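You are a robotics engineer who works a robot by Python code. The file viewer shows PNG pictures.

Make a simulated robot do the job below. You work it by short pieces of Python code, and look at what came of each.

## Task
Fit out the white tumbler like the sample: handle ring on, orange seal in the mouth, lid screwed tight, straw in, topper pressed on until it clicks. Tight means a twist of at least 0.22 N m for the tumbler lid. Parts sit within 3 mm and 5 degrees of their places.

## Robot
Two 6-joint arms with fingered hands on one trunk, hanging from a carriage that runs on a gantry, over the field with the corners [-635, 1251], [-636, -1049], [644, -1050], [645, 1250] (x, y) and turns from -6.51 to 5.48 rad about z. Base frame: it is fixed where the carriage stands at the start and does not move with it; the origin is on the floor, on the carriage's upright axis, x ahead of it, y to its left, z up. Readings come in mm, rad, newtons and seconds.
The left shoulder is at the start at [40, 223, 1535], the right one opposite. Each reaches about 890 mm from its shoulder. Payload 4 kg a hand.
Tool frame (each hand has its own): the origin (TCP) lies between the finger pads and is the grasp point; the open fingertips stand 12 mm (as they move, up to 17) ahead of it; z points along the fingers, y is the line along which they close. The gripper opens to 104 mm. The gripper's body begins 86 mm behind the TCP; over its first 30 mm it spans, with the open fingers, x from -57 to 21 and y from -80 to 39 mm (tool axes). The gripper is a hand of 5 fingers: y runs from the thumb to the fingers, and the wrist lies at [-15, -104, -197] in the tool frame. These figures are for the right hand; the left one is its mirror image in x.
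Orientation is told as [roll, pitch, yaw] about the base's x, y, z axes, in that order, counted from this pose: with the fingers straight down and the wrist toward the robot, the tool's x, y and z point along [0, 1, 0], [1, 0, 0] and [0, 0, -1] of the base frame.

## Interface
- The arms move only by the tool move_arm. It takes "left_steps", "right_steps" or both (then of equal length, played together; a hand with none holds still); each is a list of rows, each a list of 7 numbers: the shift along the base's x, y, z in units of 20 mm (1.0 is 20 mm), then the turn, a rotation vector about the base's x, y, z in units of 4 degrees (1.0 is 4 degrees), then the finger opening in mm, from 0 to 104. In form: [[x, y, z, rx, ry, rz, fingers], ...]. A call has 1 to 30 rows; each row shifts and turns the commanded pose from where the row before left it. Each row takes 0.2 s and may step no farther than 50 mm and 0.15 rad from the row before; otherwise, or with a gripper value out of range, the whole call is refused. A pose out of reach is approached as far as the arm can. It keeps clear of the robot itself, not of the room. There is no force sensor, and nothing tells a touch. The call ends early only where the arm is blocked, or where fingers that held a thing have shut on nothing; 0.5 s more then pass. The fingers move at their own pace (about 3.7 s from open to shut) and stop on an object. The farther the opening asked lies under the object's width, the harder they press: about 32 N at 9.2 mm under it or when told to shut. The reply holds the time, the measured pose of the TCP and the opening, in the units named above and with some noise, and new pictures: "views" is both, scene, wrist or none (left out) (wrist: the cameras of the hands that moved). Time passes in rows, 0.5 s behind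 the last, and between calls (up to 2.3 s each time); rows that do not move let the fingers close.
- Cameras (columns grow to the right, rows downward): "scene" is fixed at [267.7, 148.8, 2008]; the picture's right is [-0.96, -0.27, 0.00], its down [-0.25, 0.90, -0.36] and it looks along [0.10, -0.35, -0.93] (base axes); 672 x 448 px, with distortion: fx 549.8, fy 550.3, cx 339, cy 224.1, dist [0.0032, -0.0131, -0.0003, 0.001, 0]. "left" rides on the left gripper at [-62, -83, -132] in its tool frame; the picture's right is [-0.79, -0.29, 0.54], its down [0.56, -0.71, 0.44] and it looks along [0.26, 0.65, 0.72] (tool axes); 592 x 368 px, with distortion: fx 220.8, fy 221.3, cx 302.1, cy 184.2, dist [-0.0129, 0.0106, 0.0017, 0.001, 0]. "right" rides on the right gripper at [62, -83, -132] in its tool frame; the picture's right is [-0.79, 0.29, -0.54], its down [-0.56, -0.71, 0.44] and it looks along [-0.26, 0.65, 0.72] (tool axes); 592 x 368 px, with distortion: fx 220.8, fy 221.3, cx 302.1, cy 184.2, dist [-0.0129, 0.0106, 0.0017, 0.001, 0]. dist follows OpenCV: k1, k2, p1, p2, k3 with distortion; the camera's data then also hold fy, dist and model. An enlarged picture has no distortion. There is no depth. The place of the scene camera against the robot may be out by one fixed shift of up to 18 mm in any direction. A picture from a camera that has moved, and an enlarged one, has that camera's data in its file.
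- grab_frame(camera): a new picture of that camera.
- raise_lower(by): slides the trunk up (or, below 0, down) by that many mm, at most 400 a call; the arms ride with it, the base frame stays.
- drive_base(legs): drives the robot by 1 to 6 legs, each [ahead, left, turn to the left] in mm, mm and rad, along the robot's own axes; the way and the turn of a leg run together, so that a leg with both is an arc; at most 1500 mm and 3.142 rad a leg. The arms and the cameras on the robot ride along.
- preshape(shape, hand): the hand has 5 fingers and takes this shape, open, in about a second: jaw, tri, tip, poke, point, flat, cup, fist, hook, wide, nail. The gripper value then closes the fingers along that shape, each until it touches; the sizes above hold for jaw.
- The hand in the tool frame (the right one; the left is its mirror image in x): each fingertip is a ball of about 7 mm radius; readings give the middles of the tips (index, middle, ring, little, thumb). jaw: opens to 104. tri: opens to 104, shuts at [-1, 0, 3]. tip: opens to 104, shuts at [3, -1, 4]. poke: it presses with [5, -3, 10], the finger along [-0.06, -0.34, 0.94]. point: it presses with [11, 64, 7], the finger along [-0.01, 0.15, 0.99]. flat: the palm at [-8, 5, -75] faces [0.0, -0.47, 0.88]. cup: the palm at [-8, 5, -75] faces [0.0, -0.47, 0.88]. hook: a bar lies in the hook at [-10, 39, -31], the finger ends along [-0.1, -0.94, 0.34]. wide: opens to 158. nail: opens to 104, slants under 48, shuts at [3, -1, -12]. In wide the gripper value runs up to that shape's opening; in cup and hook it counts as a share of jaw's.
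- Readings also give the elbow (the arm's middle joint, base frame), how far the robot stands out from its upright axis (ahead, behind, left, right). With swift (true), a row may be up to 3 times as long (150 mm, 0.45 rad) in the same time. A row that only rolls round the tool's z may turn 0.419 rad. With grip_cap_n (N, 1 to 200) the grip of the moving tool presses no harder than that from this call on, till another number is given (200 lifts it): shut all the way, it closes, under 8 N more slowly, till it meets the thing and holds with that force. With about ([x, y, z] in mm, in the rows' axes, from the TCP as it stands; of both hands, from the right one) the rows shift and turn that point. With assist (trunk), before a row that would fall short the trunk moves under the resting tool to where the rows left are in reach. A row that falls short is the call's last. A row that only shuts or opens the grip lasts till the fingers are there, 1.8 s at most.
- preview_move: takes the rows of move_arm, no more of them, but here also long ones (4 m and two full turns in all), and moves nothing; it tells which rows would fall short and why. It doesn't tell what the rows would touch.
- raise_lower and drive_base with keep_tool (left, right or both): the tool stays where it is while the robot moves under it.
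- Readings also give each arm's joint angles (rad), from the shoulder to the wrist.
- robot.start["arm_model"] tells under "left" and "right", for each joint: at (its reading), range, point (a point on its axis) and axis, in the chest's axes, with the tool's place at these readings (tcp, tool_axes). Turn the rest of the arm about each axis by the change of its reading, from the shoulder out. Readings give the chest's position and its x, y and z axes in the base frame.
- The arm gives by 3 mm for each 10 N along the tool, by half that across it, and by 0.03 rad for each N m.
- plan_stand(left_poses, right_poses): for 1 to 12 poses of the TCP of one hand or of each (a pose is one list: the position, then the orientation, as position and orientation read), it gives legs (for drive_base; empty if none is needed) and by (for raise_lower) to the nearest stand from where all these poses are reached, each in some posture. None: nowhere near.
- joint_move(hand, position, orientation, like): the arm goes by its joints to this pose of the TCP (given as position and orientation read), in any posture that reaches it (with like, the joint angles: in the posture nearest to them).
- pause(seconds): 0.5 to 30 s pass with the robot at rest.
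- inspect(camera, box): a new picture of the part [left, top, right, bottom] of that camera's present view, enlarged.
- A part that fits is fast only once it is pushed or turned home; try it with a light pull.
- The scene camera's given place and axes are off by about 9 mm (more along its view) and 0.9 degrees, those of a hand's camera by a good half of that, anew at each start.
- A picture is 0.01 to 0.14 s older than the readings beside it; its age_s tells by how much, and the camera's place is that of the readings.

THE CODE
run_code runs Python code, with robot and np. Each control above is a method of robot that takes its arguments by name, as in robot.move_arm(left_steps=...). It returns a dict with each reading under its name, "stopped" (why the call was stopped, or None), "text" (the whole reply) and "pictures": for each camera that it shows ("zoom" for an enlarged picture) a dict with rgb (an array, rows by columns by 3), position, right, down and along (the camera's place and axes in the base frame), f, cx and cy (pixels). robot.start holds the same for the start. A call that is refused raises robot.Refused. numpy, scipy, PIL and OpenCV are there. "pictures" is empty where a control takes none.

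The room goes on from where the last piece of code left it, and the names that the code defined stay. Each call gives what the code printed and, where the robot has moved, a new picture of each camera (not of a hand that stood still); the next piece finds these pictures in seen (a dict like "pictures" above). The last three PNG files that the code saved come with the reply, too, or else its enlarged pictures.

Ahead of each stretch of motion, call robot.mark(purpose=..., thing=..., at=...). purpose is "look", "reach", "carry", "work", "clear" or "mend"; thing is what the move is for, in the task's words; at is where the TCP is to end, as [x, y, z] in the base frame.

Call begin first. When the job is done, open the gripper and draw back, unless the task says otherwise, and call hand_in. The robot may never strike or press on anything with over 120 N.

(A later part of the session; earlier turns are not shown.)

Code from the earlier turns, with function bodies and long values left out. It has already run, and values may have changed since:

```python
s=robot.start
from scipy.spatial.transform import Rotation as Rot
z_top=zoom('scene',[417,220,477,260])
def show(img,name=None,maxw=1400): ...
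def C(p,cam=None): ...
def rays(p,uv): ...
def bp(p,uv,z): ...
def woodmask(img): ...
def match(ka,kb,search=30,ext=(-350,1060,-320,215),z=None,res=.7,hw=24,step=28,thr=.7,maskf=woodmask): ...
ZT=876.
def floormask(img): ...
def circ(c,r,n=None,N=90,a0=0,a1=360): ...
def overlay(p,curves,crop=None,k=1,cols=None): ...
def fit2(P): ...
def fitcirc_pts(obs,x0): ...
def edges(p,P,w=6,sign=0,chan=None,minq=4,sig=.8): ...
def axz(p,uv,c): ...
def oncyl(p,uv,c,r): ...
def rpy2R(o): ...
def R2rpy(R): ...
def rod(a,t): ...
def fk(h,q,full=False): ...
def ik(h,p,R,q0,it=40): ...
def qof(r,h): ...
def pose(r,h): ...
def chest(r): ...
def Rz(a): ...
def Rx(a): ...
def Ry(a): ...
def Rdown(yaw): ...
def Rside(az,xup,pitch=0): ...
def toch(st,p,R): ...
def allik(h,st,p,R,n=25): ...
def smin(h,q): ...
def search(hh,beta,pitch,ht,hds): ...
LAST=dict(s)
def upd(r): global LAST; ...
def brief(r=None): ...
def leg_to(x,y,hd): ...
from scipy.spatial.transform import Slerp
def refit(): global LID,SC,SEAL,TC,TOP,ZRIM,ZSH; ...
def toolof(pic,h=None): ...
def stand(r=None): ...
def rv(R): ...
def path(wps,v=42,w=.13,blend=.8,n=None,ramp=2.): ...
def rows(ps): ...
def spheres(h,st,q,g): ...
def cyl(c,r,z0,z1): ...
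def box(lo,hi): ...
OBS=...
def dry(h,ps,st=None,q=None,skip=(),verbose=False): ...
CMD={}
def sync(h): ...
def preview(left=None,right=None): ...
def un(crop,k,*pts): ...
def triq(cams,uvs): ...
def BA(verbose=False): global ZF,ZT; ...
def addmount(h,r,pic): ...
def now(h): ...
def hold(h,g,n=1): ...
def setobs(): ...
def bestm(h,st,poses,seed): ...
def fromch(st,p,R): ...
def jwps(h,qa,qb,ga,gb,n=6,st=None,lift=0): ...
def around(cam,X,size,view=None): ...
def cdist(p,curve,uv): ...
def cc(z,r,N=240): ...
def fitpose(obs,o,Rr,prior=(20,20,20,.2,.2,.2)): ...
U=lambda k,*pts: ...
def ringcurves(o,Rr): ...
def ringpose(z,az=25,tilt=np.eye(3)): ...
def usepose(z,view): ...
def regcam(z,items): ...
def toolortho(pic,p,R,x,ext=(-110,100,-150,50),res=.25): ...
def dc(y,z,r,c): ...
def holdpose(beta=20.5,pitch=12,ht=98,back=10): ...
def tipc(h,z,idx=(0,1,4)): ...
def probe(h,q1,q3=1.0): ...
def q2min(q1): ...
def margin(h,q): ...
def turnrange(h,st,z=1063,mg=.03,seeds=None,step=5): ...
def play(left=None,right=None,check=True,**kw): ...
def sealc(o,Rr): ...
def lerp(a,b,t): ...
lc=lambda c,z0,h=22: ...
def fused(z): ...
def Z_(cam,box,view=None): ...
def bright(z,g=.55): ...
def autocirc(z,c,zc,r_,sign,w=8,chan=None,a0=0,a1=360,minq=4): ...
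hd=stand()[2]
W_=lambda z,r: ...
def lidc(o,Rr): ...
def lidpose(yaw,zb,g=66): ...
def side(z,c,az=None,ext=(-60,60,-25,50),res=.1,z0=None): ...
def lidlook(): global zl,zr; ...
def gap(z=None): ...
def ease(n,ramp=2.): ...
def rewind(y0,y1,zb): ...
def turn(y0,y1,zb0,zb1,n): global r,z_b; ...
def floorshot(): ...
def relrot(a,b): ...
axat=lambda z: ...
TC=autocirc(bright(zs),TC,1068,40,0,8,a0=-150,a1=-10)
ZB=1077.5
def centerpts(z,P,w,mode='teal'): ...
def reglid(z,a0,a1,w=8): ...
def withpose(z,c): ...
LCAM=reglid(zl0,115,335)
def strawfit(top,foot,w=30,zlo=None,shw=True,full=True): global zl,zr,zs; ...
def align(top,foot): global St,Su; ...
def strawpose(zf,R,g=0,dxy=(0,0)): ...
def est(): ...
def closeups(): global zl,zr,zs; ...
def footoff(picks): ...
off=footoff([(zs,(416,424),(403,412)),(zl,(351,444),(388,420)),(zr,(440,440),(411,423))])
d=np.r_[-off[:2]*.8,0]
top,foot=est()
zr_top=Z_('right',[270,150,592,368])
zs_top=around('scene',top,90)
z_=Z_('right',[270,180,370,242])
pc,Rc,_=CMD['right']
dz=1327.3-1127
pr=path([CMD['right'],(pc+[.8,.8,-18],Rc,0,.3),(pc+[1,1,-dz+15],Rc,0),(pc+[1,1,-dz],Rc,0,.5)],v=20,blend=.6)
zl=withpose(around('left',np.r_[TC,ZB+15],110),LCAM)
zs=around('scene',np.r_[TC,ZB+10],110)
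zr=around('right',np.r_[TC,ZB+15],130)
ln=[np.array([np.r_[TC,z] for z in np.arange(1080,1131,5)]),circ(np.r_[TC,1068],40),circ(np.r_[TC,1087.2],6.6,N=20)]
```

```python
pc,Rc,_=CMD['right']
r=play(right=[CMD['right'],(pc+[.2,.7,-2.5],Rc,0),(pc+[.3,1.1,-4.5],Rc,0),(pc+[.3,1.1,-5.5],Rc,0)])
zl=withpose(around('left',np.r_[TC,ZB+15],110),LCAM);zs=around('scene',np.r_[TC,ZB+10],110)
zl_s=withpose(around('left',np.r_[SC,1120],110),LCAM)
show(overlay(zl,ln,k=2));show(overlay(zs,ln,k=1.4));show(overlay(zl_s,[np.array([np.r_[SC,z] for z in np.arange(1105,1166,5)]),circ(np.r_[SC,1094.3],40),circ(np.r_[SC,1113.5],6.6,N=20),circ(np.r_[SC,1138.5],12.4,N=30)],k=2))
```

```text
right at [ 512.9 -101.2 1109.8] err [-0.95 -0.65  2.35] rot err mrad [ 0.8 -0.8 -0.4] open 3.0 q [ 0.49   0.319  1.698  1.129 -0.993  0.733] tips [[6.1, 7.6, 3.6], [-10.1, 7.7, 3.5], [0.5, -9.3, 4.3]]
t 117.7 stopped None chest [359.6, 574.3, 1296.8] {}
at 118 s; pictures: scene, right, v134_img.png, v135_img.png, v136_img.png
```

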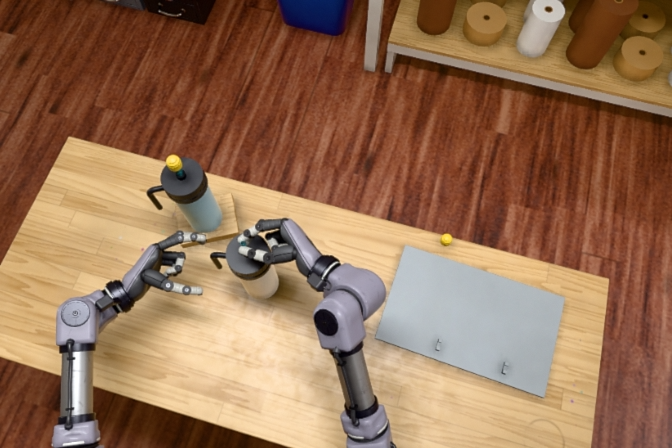

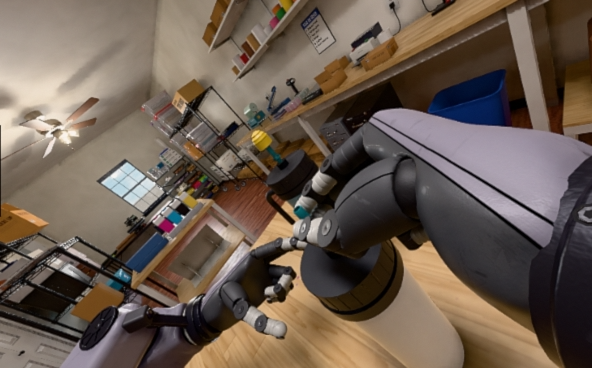

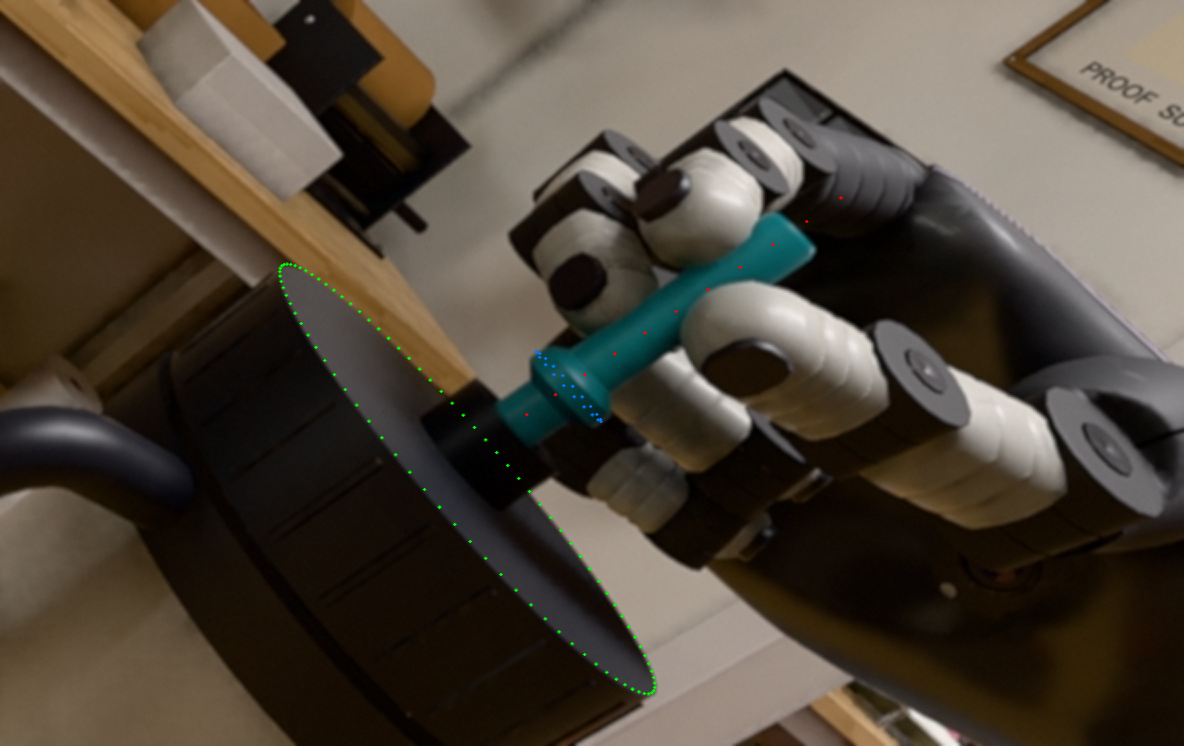

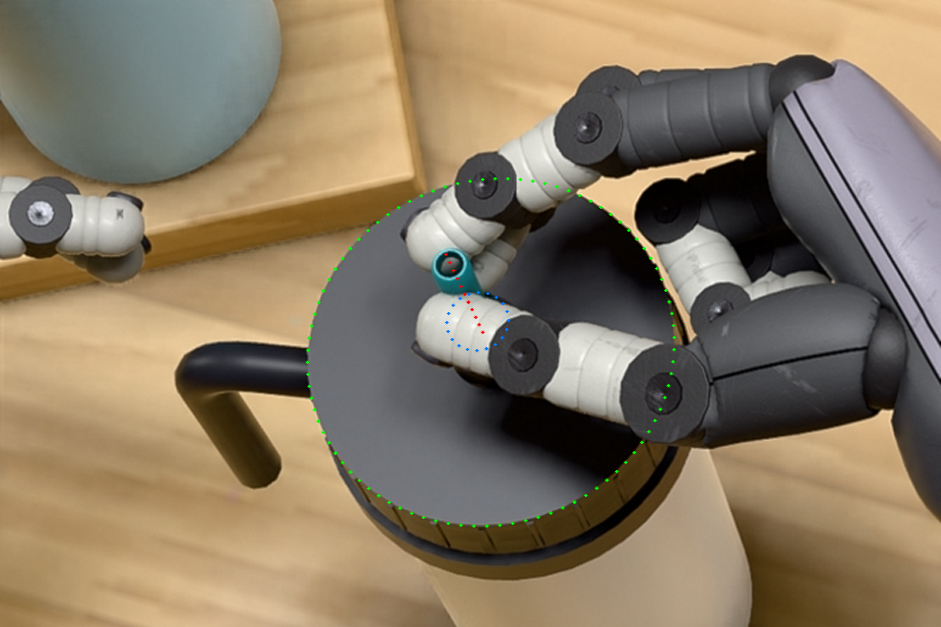

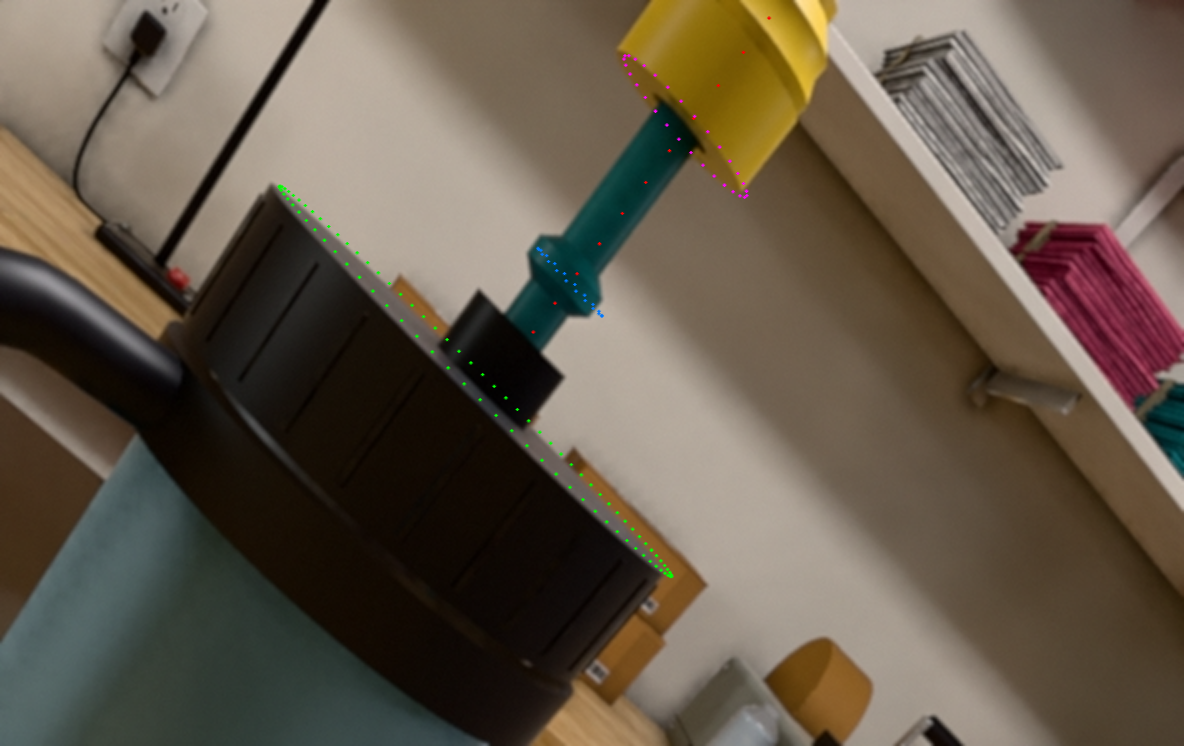

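```python
refit_top=fit2(bp(C(z_top),np.array([(258,235),(280,280),(325,294),(370,275)],float),ZT));TOP=refit_top[:2];print(refit_top)
S3=stand();fwv=Rz(S3[2])@[72,0,0];ST4=(S3[0]+fwv[0],S3[1]+fwv[1],S3[2],S3[3])
Rt=Rdown(-80);pc,Rc,_=CMD['right'];ov=np.r_[TOP,ZT+62]-fwv
robot.mark(purpose='reach',thing='topper',at=[float(TOP[0]),float(TOP[1]),ZT+13])
up=pc+[-.6,-.4,2.2];sl=Slerp([0,1],Rot.from_matrix([Rc,Rt]))
pr=[CMD['right'],(up,Rc,0),(up,Rc,24)]+path([(up,Rc,24),(up-Rc[:,2]*55+[0,0,5],Rc,30,.6),(np.array([290,-170,1040.]),sl(.5).as_matrix(),40),(ov,Rt,40)],v=40,w=.135,blend=.6)[1:]
OBS['strawup']=cyl(TC,5,1070,1123)
q=dry('right',pr)
print(ik('left',*toch(ST4,*CMD['left'][:2]),qof(LAST,'left')),ik('right',*toch(ST4,np.r_[TOP,ZT+13],Rt),q))
for y in(15,30,45,60): print(y,ik('right',*toch(ST4,np.r_[TC,1150],Rdown(hd+y)),[.8,-.1,1.5,0,-1.7,0]))
r=play(right=pr)
r=upd(robot.drive_base(legs=[[72,0,0]],keep_tool='left'));brief();sync('left');sync('right')
zr=around('right',np.r_[TOP,ZT+25],110);zs=around('scene',np.r_[TC,ZB+10],110);zl0=around('left',np.r_[TC,1068],100);LCAM=reglid(zl0,115,335);zl=withpose(around('left',np.r_[TC,ZB+15],110),LCAM)
def topc(o,n=np.array([0,0,1.])): return [circ(o,12.4,n,N=40),circ(o+n*13,12.4,n,N=40),circ(o+n*22,7,n,N=30)]
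show(overlay(zr,topc(np.r_[TOP,ZT]),k=1.8));show(overlay(zl,ln,k=2));show(overlay(zs,ln,k=1.6))
```

```text
[ 148.858 -305.068   12.455]
right 18 rows; ik err 0.0001 margin 0.72 dq 0.10 q [ 0.56  0.67  1.11  0.52 -1.11  0.07] {'cap': (-7.0, 'little', 0), 'boss': (-3.3, 'ringf', 0), 'strawup': (-5.5, 'thumb', 1), 'tumbler': (24.5, 'little', 0), 'topper': (37.8, 'index', 18), 'table': (51.0, 'index', 18), 'mat': (43.0, 'index', 18)}
(array([ 0.511, -0.305,  1.364,  0.948, -1.147,  0.305]), np.float64(7.286323915595462e-06)) (array([ 0.567,  0.624,  0.976,  0.508, -0.986,  0.014]), np.float64(3.786854762568535e-06))
15 (array([ 0.848, -0.143,  1.813,  0.018, -2.007, -0.172]), np.float64(0.027082949598960994))
30 (array([ 0.864, -0.053,  1.804,  0.29 , -2.007, -0.275]), np.float64(0.07573292872087252))
45 (array([ 0.892,  0.025,  1.758,  0.542, -2.007, -0.392]), np.float64(0.1103846767694553))
60 (array([ 0.935,  0.079,  1.674,  0.748, -2.007, -0.54 ]), np.float64(0.1530334160449486))
right at [ 112.4 -242.6  924.9] err [-0.67 -0.01  2.43] rot err mrad [-2.   1.7 -0. ] open 39.0 q [ 0.56   0.675  1.119  0.524 -1.115  0.07 ] tips [[7.1, 27.2, 4.7], [-9.9, 27.2, 3.8], [-0.7, -29.2, 3.0]]
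t 122.8 stopped None chest [359.6, 574.6, 1296.7] {}
t 124.5 stopped None base [382.5, 530.7, -1.045] chest [383.5, 532.3, 1298.0]
left [611.5, -66.3, 1010.6] [-1.359, 0.001, -1.257] 85.9 tri [ 0.59  -0.278  1.243  0.991 -1.112  0.272]
right [138.0, -285.0, 925.1] [-0.004, -0.003, -1.396] 39.0 tri [ 0.559  0.674  1.119  0.524 -1.114  0.072]
at 124 s; pictures: scene, right, v137_img.png, v138_img.png, v139_img.png
```

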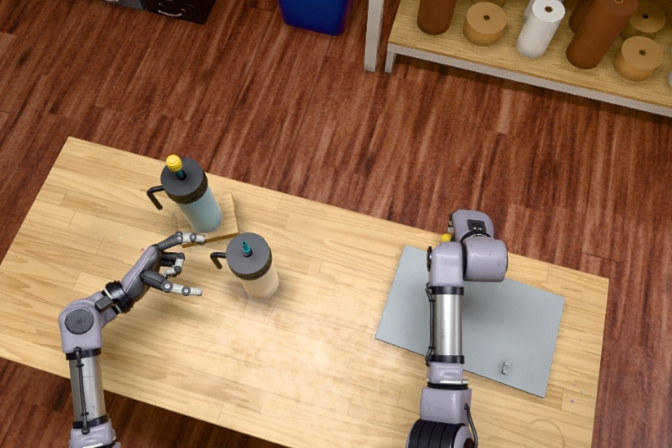

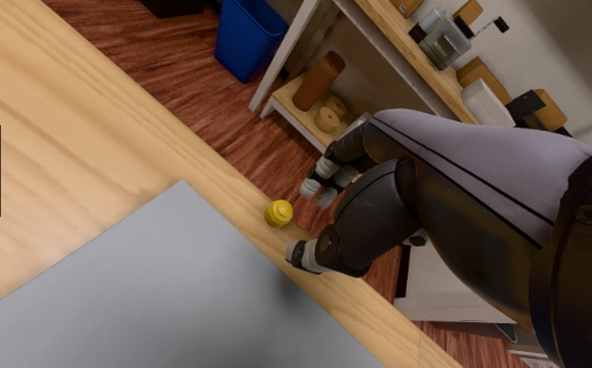

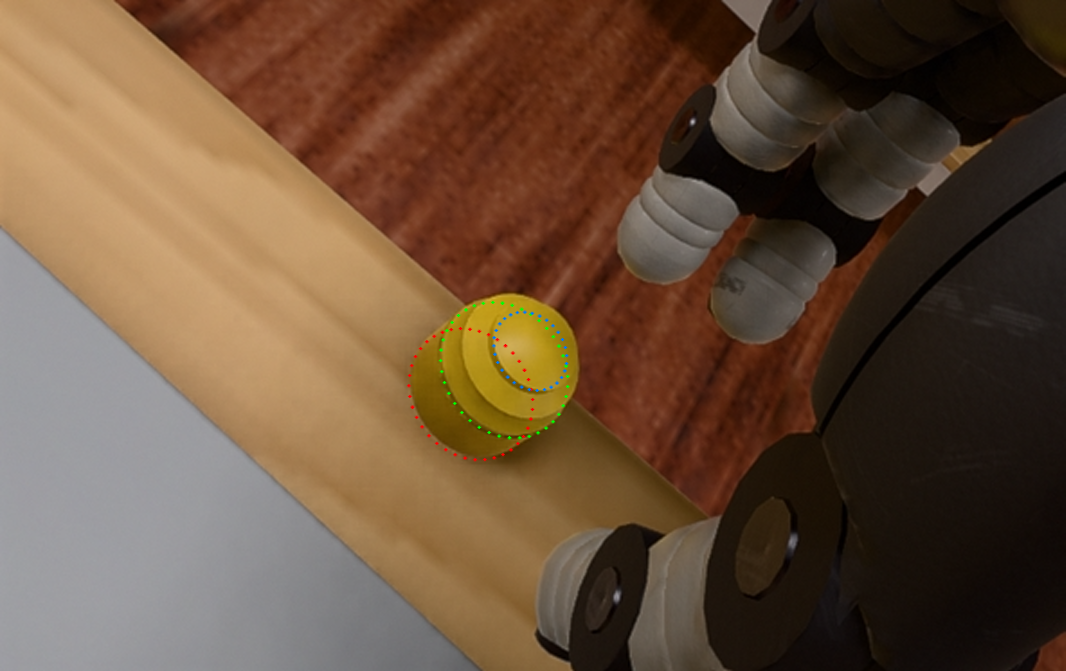

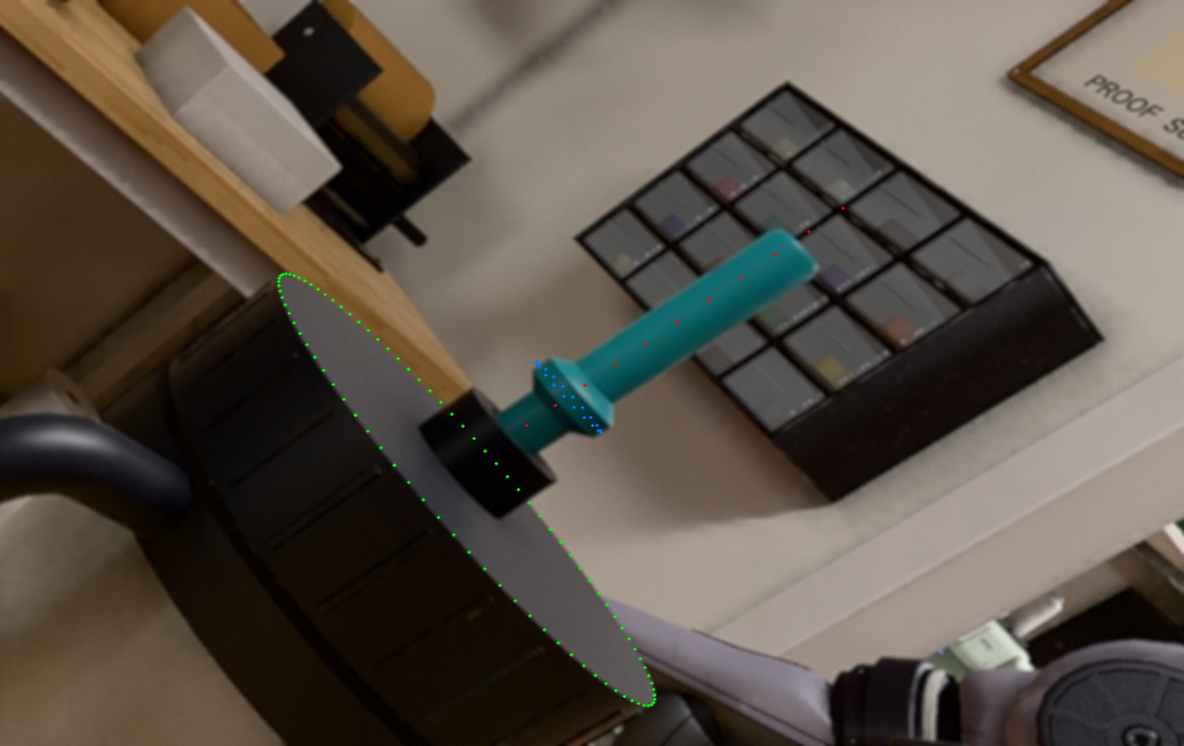

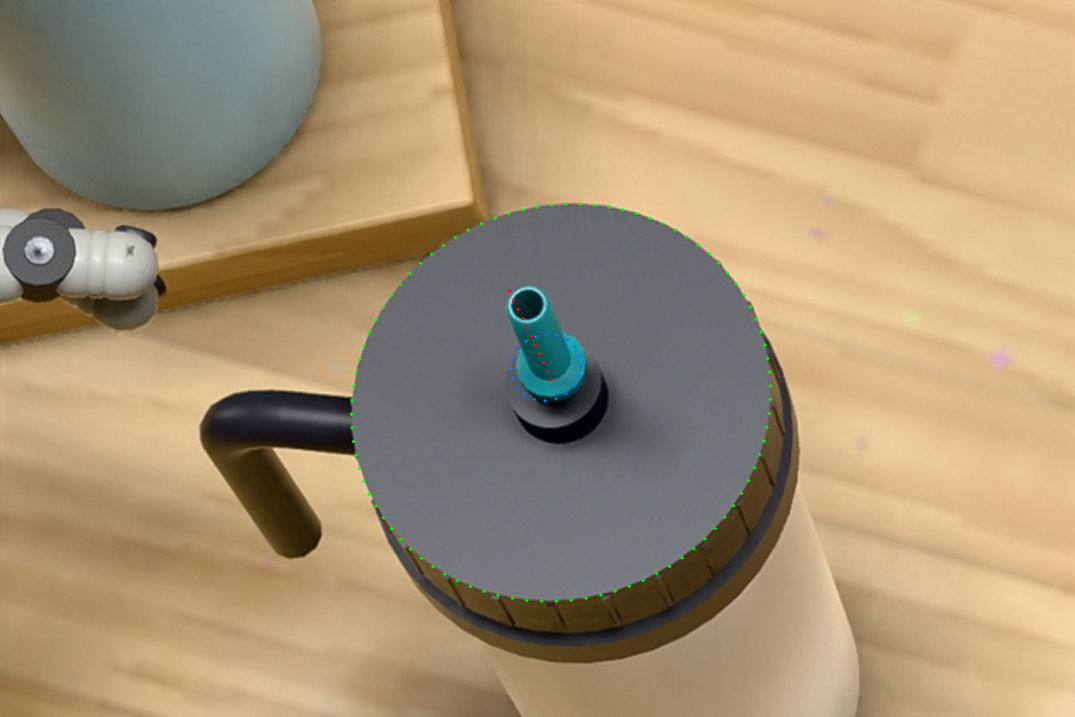

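```python
print({k:v for k,v in r.items() if k not in s and k!='pictures'});S4=stand()
for y in(-100,-90,-80,-70): print('pick',y,ik('right',*toch(S4,np.r_[TOP,ZT+12.5],Rdown(y)),qof(LAST,'right')))
for dz in(0,50,70,85):
    st=(*S4[:3],S4[3]+dz);q,e=ik('left',*toch(st,*CMD['left'][:2]),qof(LAST,'left'));print(dz,'left',q.round(2),round(e,4),round(margin('left',q),2))
    for y in(0,20,40,55):
        q,e=ik('right',*toch(st,np.r_[TC,1155],Rdown(S4[2]+y)),[.8,-.1,1.5,0,-1.7,0]);print('   ',y,q.round(2),round(e,4),round(margin('right',q),2))
STOP=triq([zs,zl],[U(1.6,(527.5,303.5))[0],U(2,(799,247))[0]]);print(STOP);STOP=STOP[0]
```

```text
{'cut short': 'leg 1'}
pick -100 (array([ 0.688,  0.514,  0.803,  0.137, -0.959,  0.43 ]), np.float64(1.9236980942632434e-06))
pick -90 (array([ 0.682,  0.548,  0.816,  0.299, -0.939,  0.195]), np.float64(4.611310963089785e-05))
pick -80 (array([ 0.702,  0.578,  0.789,  0.466, -0.933, -0.059]), np.float64(5.521008264347447e-05))
pick -70 (array([ 0.758,  0.603,  0.706,  0.626, -0.944, -0.339]), np.float64(9.522024448678165e-06))
0 left [ 0.59 -0.28  1.24  0.99 -1.11  0.27] 0.0 0.04
    0 [ 0.89 -0.21  1.69 -0.22 -1.93 -0.03] 0.0 0.08
    20 [ 0.9  -0.1   1.71  0.12 -1.99 -0.21] 0.0 0.02
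    40 [ 0.93  0.    1.67  0.45 -2.01 -0.38] 0.0317 0.0
    55 [ 0.98  0.06  1.58  0.65 -2.01 -0.54] 0.0761 0.0
50 left [ 0.6  -0.24  1.08  1.1  -1.04  0.12] 0.0 0.11
    0 [ 0.77 -0.21  1.71 -0.22 -1.83 -0.03] 0.0 0.18
    20 [ 0.79 -0.1   1.72  0.11 -1.89 -0.23] 0.0 0.11
    40 [ 0.83  0.    1.68  0.43 -1.95 -0.42] 0.0 0.06
    55 [ 0.87  0.05  1.59  0.63 -1.99 -0.59] 0.0 0.02
70 left [ 0.62 -0.23  0.99  1.15 -1.02  0.04] 0.0 0.15
    0 [ 0.73 -0.21  1.71 -0.21 -1.79 -0.03] 0.0 0.19
    20 [ 0.75 -0.1   1.72  0.11 -1.85 -0.24] 0.0 0.16
    40 [ 0.79 -0.    1.67  0.42 -1.91 -0.44] 0.0 0.1
    55 [ 0.84  0.05  1.59  0.61 -1.96 -0.62] 0.0 0.05
85 left [ 0.64 -0.22  0.91  1.2  -1.   -0.03] 0.0001 0.18
    0 [ 0.7  -0.21  1.7  -0.21 -1.76 -0.03] 0.0 0.19
    20 [ 0.72 -0.1   1.72  0.11 -1.82 -0.25] 0.0 0.19
    40 [ 0.76 -0.    1.67  0.42 -1.88 -0.46] 0.0 0.13
    55 [ 0.81  0.05  1.59  0.61 -1.93 -0.64] 0.0 0.08
(array([ 512.862, -100.428, 1122.996]), array([-0.032,  0.037, -0.019,  0.032, -0.037,  0.019]))
at 124 s; pictures: none, as the robot has not moved
```

```python
gt=np.r_[TOP,ZT+12.2]+Rt[:,0]*.9-Rt[:,1]*.2
pr=path([CMD['right'],(gt+[0,0,28],Rt,34),(gt,Rt,34,.6)],v=16,blend=.5)
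dry('right',pr);r=play(right=pr)
zr=around('right',np.r_[TOP,ZT+10],90);zl=around('left',np.r_[TOP,ZT+15],60)
show(overlay(bright(zr,.7),topc(np.r_[TOP,ZT])+tipc('right',zr),k=1.8));show(overlay(bright(zl,.7),topc(np.r_[TOP,ZT])[:1],crop=110,k=3))
```

```text
right 8 rows; ik err 0.0001 margin 0.76 dq 0.08 q [ 0.7   0.58  0.79  0.46 -0.93 -0.06] {'table': (1.7, 'index', 8), 'mat': (-0.8, 'thumb', 8), 'topper': (4.2, 'thumb', 8)}
right at [ 150.5 -305.3  872.1] err [ 0.81 -0.59 -0.59] rot err mrad [-2.8  1.6  0.8] open 35.1 q [ 0.698  0.578  0.794  0.464 -0.932 -0.058] tips [[8.3, 24.0, 3.5], [-9.5, 23.5, 4.1], [-0.5, -24.7, 3.0]]
t 126.4 stopped None chest [384.7, 532.2, 1297.1] {}
at 126 s; pictures: scene, right, v140_img.png, v141_img.png
```

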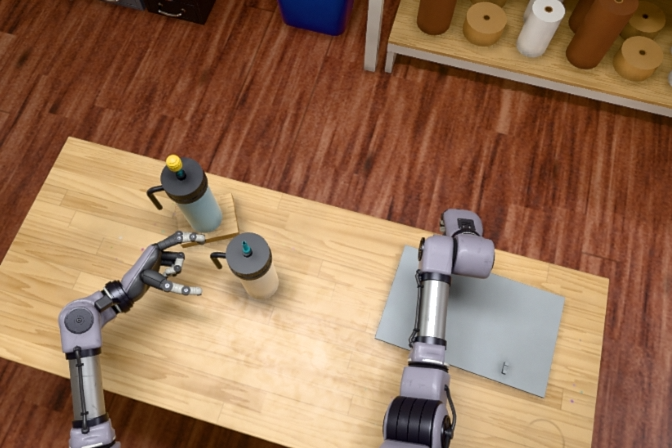

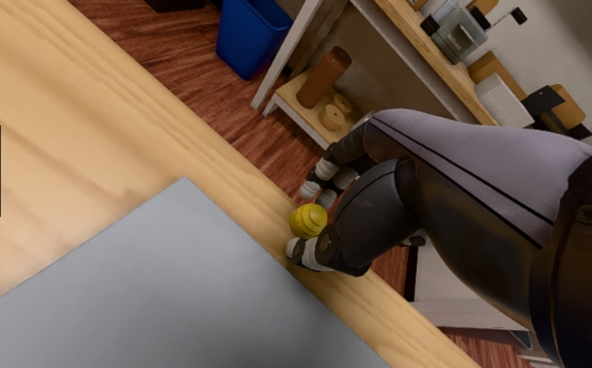

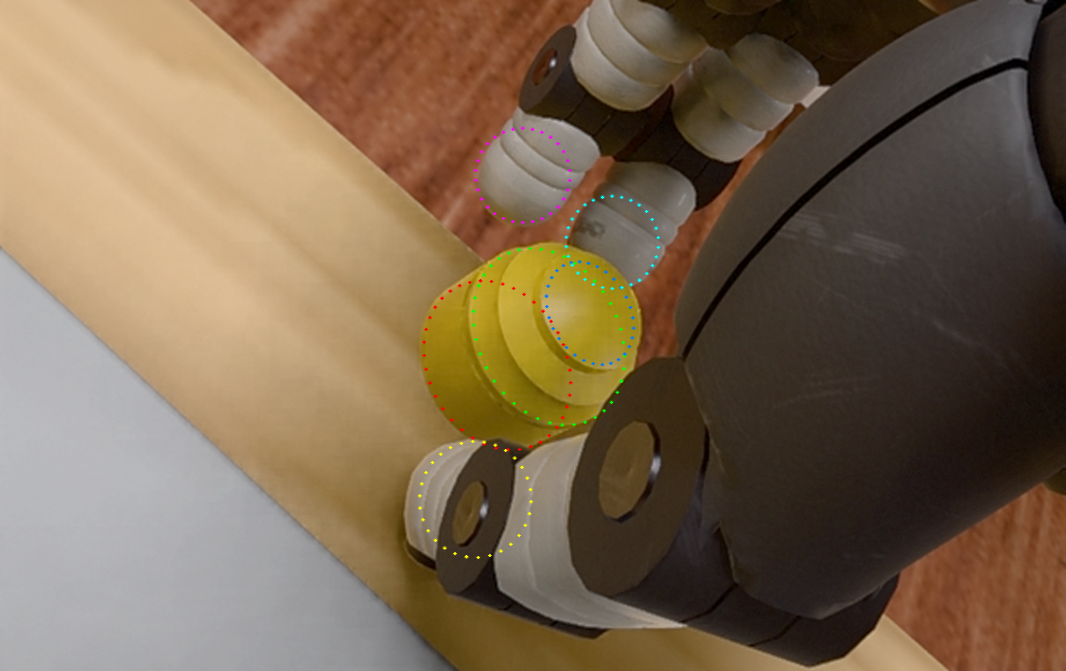

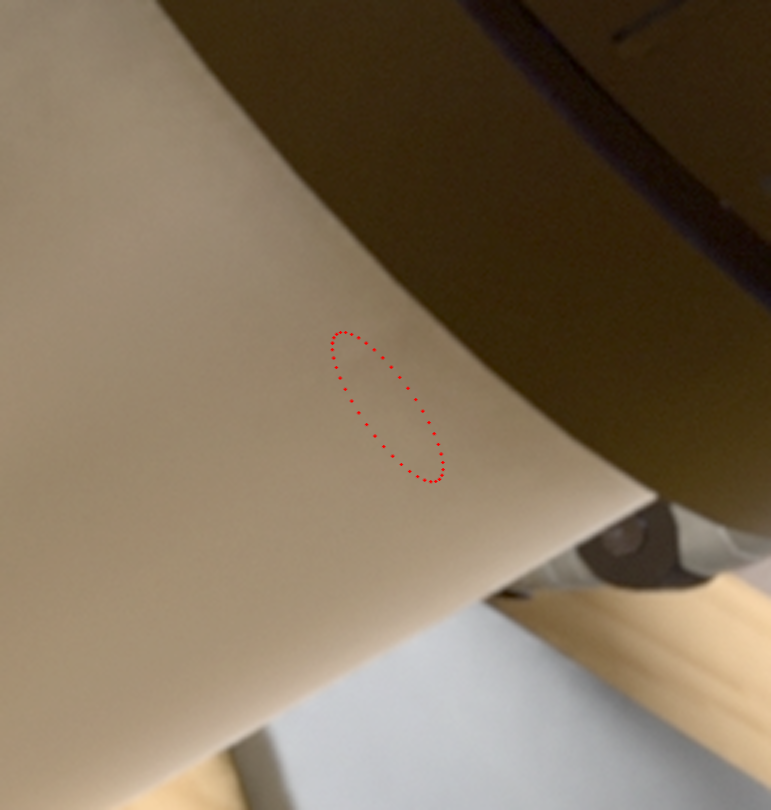

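```python
pc=CMD['right'][0]+[-.4,.3,.2]
r=play(right=[CMD['right'],(pc,Rt,30),(pc,Rt,8)],grip_cap_n=20)
zr=around('right',np.r_[TOP,ZT+10],90)
show(overlay(bright(zr,.7),topc(np.r_[TOP,ZT])+tipc('right',zr),k=1.8))
```

```text
right at [ 149.8 -304.6  872. ] err [ 0.44 -0.16 -0.81] rot err mrad [-2.9  2.4  0.7] open 22.1 q [ 0.691  0.579  0.805  0.464 -0.935 -0.052] tips [[6.2, 17.2, 2.9], [-9.9, 16.8, 3.6], [0.7, -14.0, 1.3]]
t 127.6 stopped None chest [384.7, 532.3, 1297.1] {}
at 128 s; pictures: scene, right, v142_img.png
```

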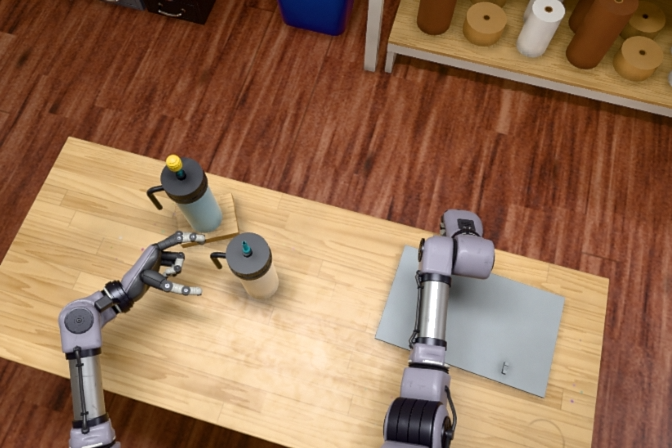

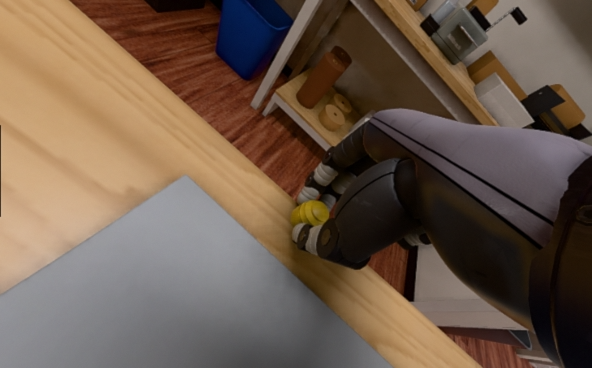

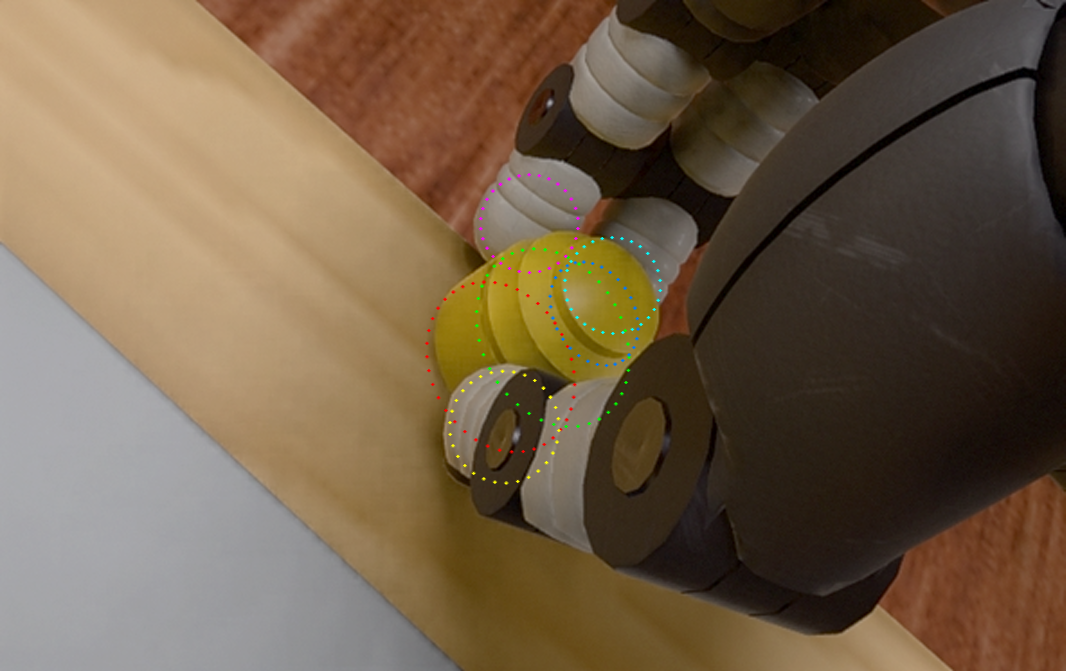

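```python
robot.mark(purpose='carry',thing='topper',at=[float(STOP[0]),float(STOP[1]),1124.])
r=upd(robot.raise_lower(by=85,keep_tool='left'));brief();sync('left');sync('right');print(r['right_fingertips'])
zr_a=around('right',CMD['right'][0],90)
if r['right_opening']>15:
    To=np.array([-1.3,1.5,11.5]);Rp=Rdown(-22);tg=STOP+[0,0,9]-Rp@To
    pr=path([CMD['right'],(tg+[-120,-50,10],Rdown(-40),8),(tg+[-10,-3,12],Rdown(-24),8,.8),(tg,Rp,8,.4)],v=42,blend=.6)
    OBS.pop('topper');dry('right',pr);r=play(right=pr)
    p,R=now('right');o=p+R@To
    zl0=around('left',np.r_[TC,1068],100);LCAM=reglid(zl0,115,335);zl=withpose(around('left',STOP+[0,0,5],70),LCAM);zr=around('right',STOP-[0,0,10],120);zs=around('scene',STOP,110)
    show(overlay(bright(zl,.8),topc(o)[:2]+[circ(STOP,4,N=12)],k=2));show(overlay(bright(zr,.75),topc(o)+[circ(STOP,4,N=12),circ(np.r_[TC,1068],40),circ(np.r_[TC,ZB],9.1,N=30)],k=2));show(overlay(zs,topc(o),k=1.2))
```

```text
t 129.4 stopped None base [382.6, 530.6, -1.045] chest [383.9, 531.0, 1382.3]
left [611.0, -65.9, 1009.7] [-1.359, 0.0, -1.257] 85.9 tri [ 0.639 -0.222  0.909  1.199 -0.995 -0.031]
right [150.7, -303.9, 956.7] [-0.004, -0.003, -1.396] 21.3 tri [ 0.693  0.578  0.801  0.464 -0.932 -0.054]
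[[7.3, 16.1, 3.3], [-9.9, 16.8, 3.6], [-25.5, -4.0, -66.3], [-42.4, -6.9, -69.4], [0.1, -14.1, 1.0]]
right 15 rows; ik err 0.0001 margin 0.13 dq 0.18 q [ 0.73 -0.    1.69  0.39 -1.86 -0.44] {'strawup': (10.6, 'index', 15), 'boss': (53.5, 'index', 15)}
right at [ 511.3  -97.  1143.3] err [-0.71  1.69 -0.18] rot err mrad [3.2 4.3 2.2] open 21.4 q [ 0.726 -0.005  1.693  0.393 -1.866 -0.442] tips [[7.3, 16.1, 3.3], [-9.9, 16.8, 3.6], [1.2, -14.1, 1.0]]
t 132.8 stopped None chest [384.0, 531.1, 1382.0] {}
at 133 s; pictures: scene, right, v143_img.png, v144_img.png, v145_img.png
```

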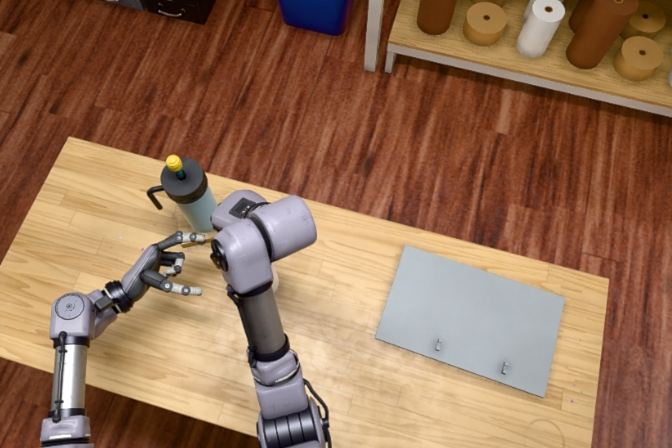

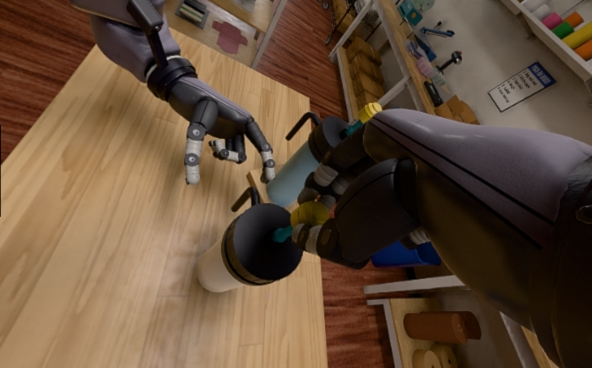

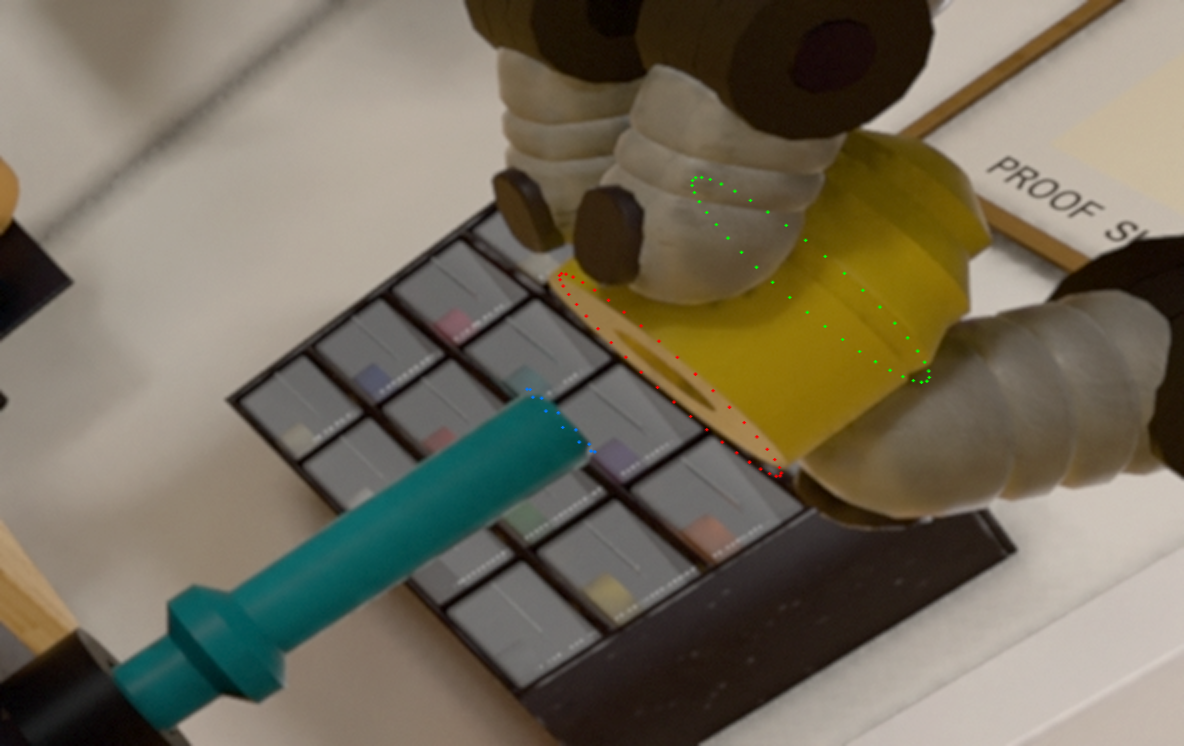

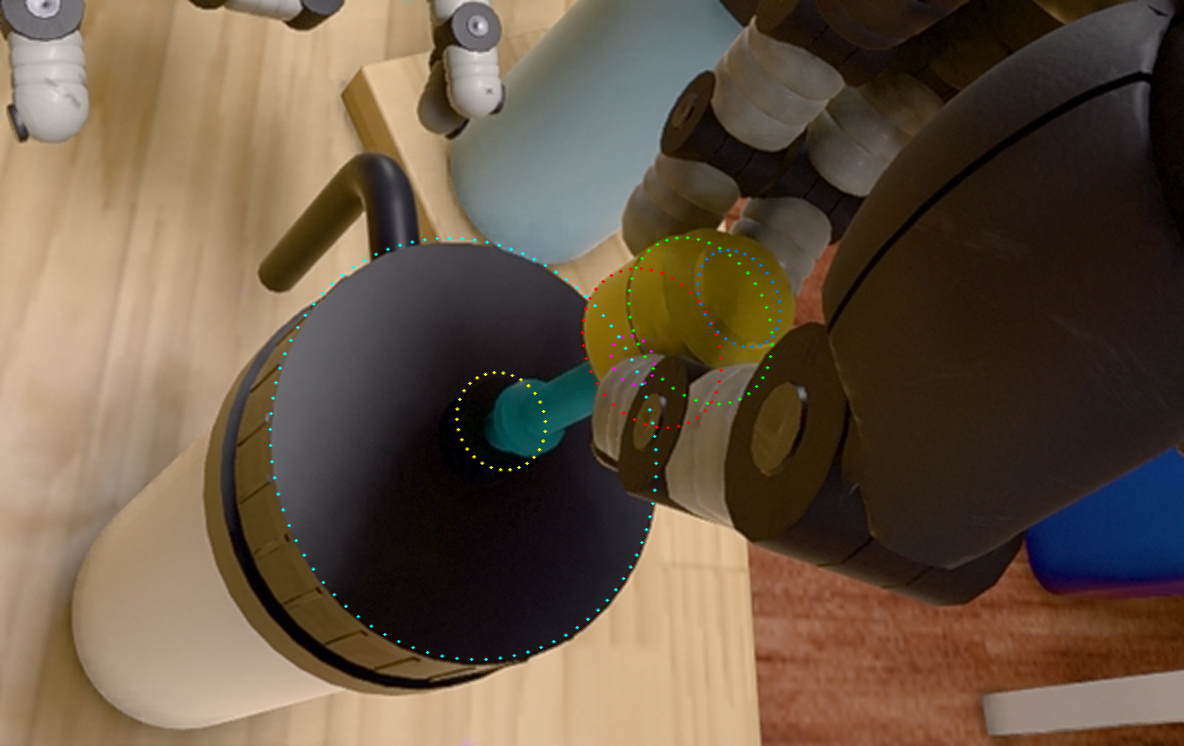

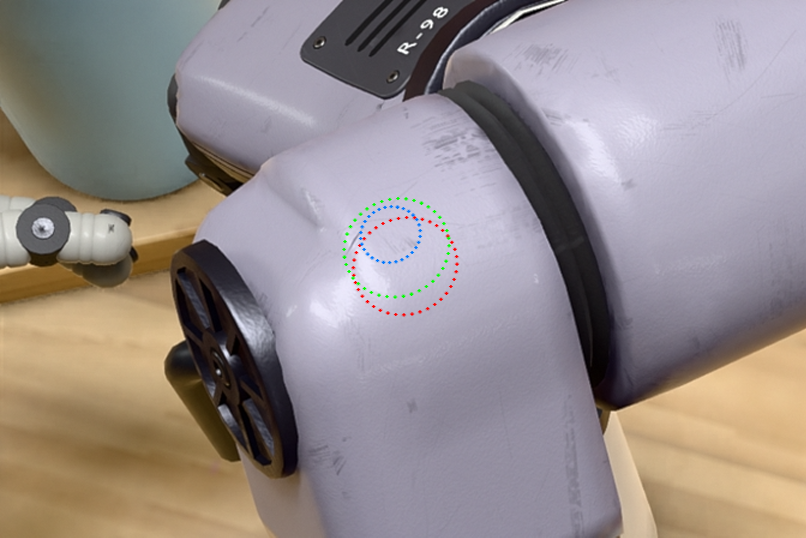

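```python
print(CMD)
print(now('right'))
```

```text
{'left': (array([ 611.757,  -66.089, 1010.101]), array([[ 0.2  ,  0.308, -0.93 ],
       [ 0.065, -0.952, -0.301],
       [-0.978,  0.   , -0.21 ]]), np.float64(88.00000000000004)), 'right': (array([ 511.958,  -98.66 , 1143.496]), array([[ 0.375,  0.927,  0.   ],
       [ 0.927, -0.375,  0.   ],
       [ 0.   ,  0.   , -1.   ]]), np.float64(8.0))}
(array([ 511.253,  -96.971, 1143.317]), array([[ 0.373,  0.928, -0.004],
       [ 0.928, -0.373,  0.003],
       [ 0.001, -0.005, -1.   ]]))
at 133 s; pictures: none, as the robot has not moved
```

```python
print(zl['rgb'].shape, zr['rgb'].shape, o)
print(zl['position'], zr['position'])
show(overlay(bright(zl),[],k=2)); show(overlay(bright(zr),[],k=2))
```

```text
(373, 592, 3) (373, 592, 3) [ 512.11   -98.699 1131.808]
[ 703.228   54.267 1103.415] [ 450.47    -3.467 1277.686]
at 133 s; pictures: v146_img.png, v147_img.png
```

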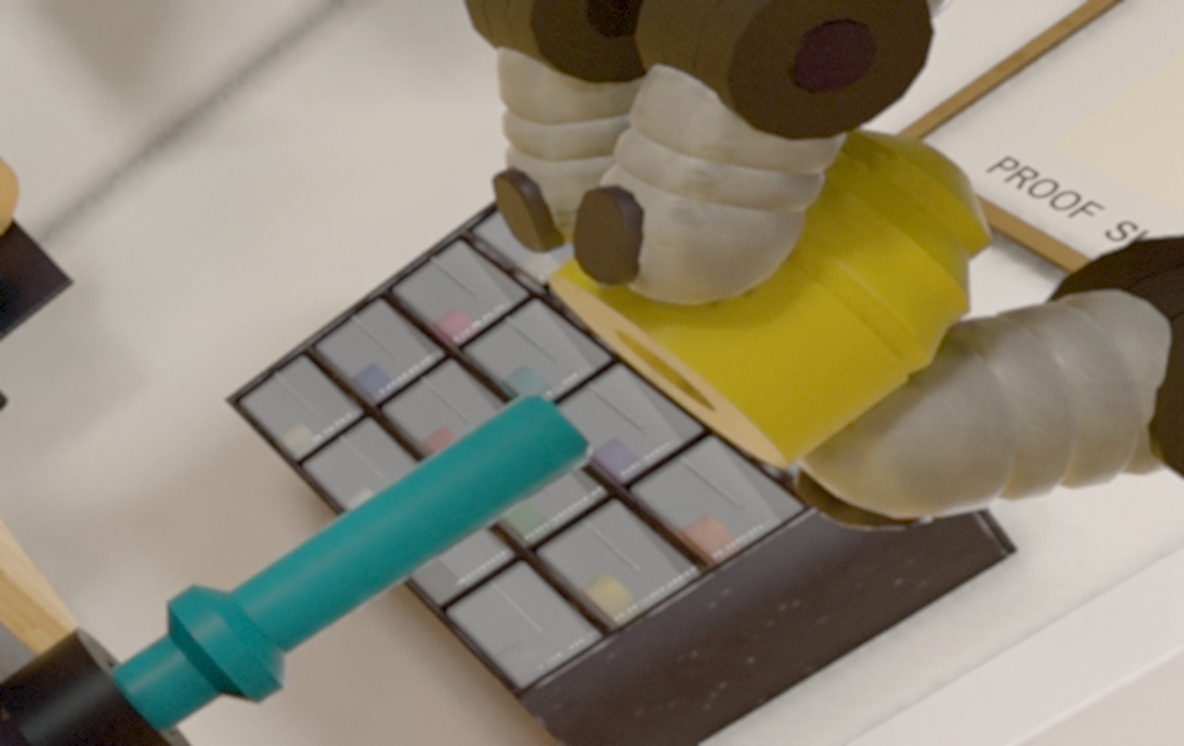

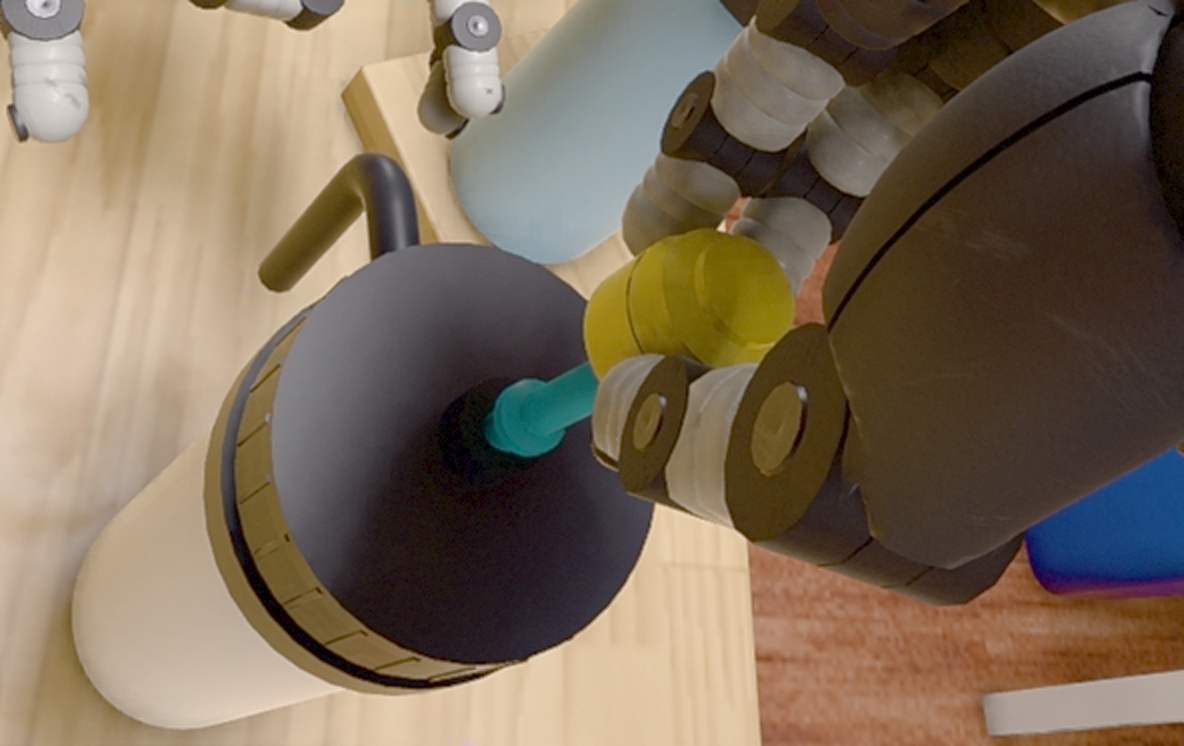

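```python
zl2=withpose(around('left',np.array([512.5,-99.5,1132]),40),LCAM)
zr2=around('right',np.array([512.5,-99.5,1130]),60)
zrb=reglid(zr,60,300)
print(zrb['position'],zr['position'],zr2['position'])
show(overlay(bright(zl2),topc(o)+[circ(STOP,4,N=20)],k=2))
zr2=withpose(zr2,zrb)
show(overlay(bright(zr2),topc(o)+[circ(STOP,4,N=20)],k=2))
show(overlay(bright(zrb),topc(o)+[circ(np.r_[TC,1068],40.05)],k=2))
```

```text
[ 451.205   -3.15  1277.58 ] [ 450.47    -3.467 1277.686] [ 450.47    -3.467 1277.686]
at 133 s; pictures: v148_img.png, v149_img.png, v150_img.png
```

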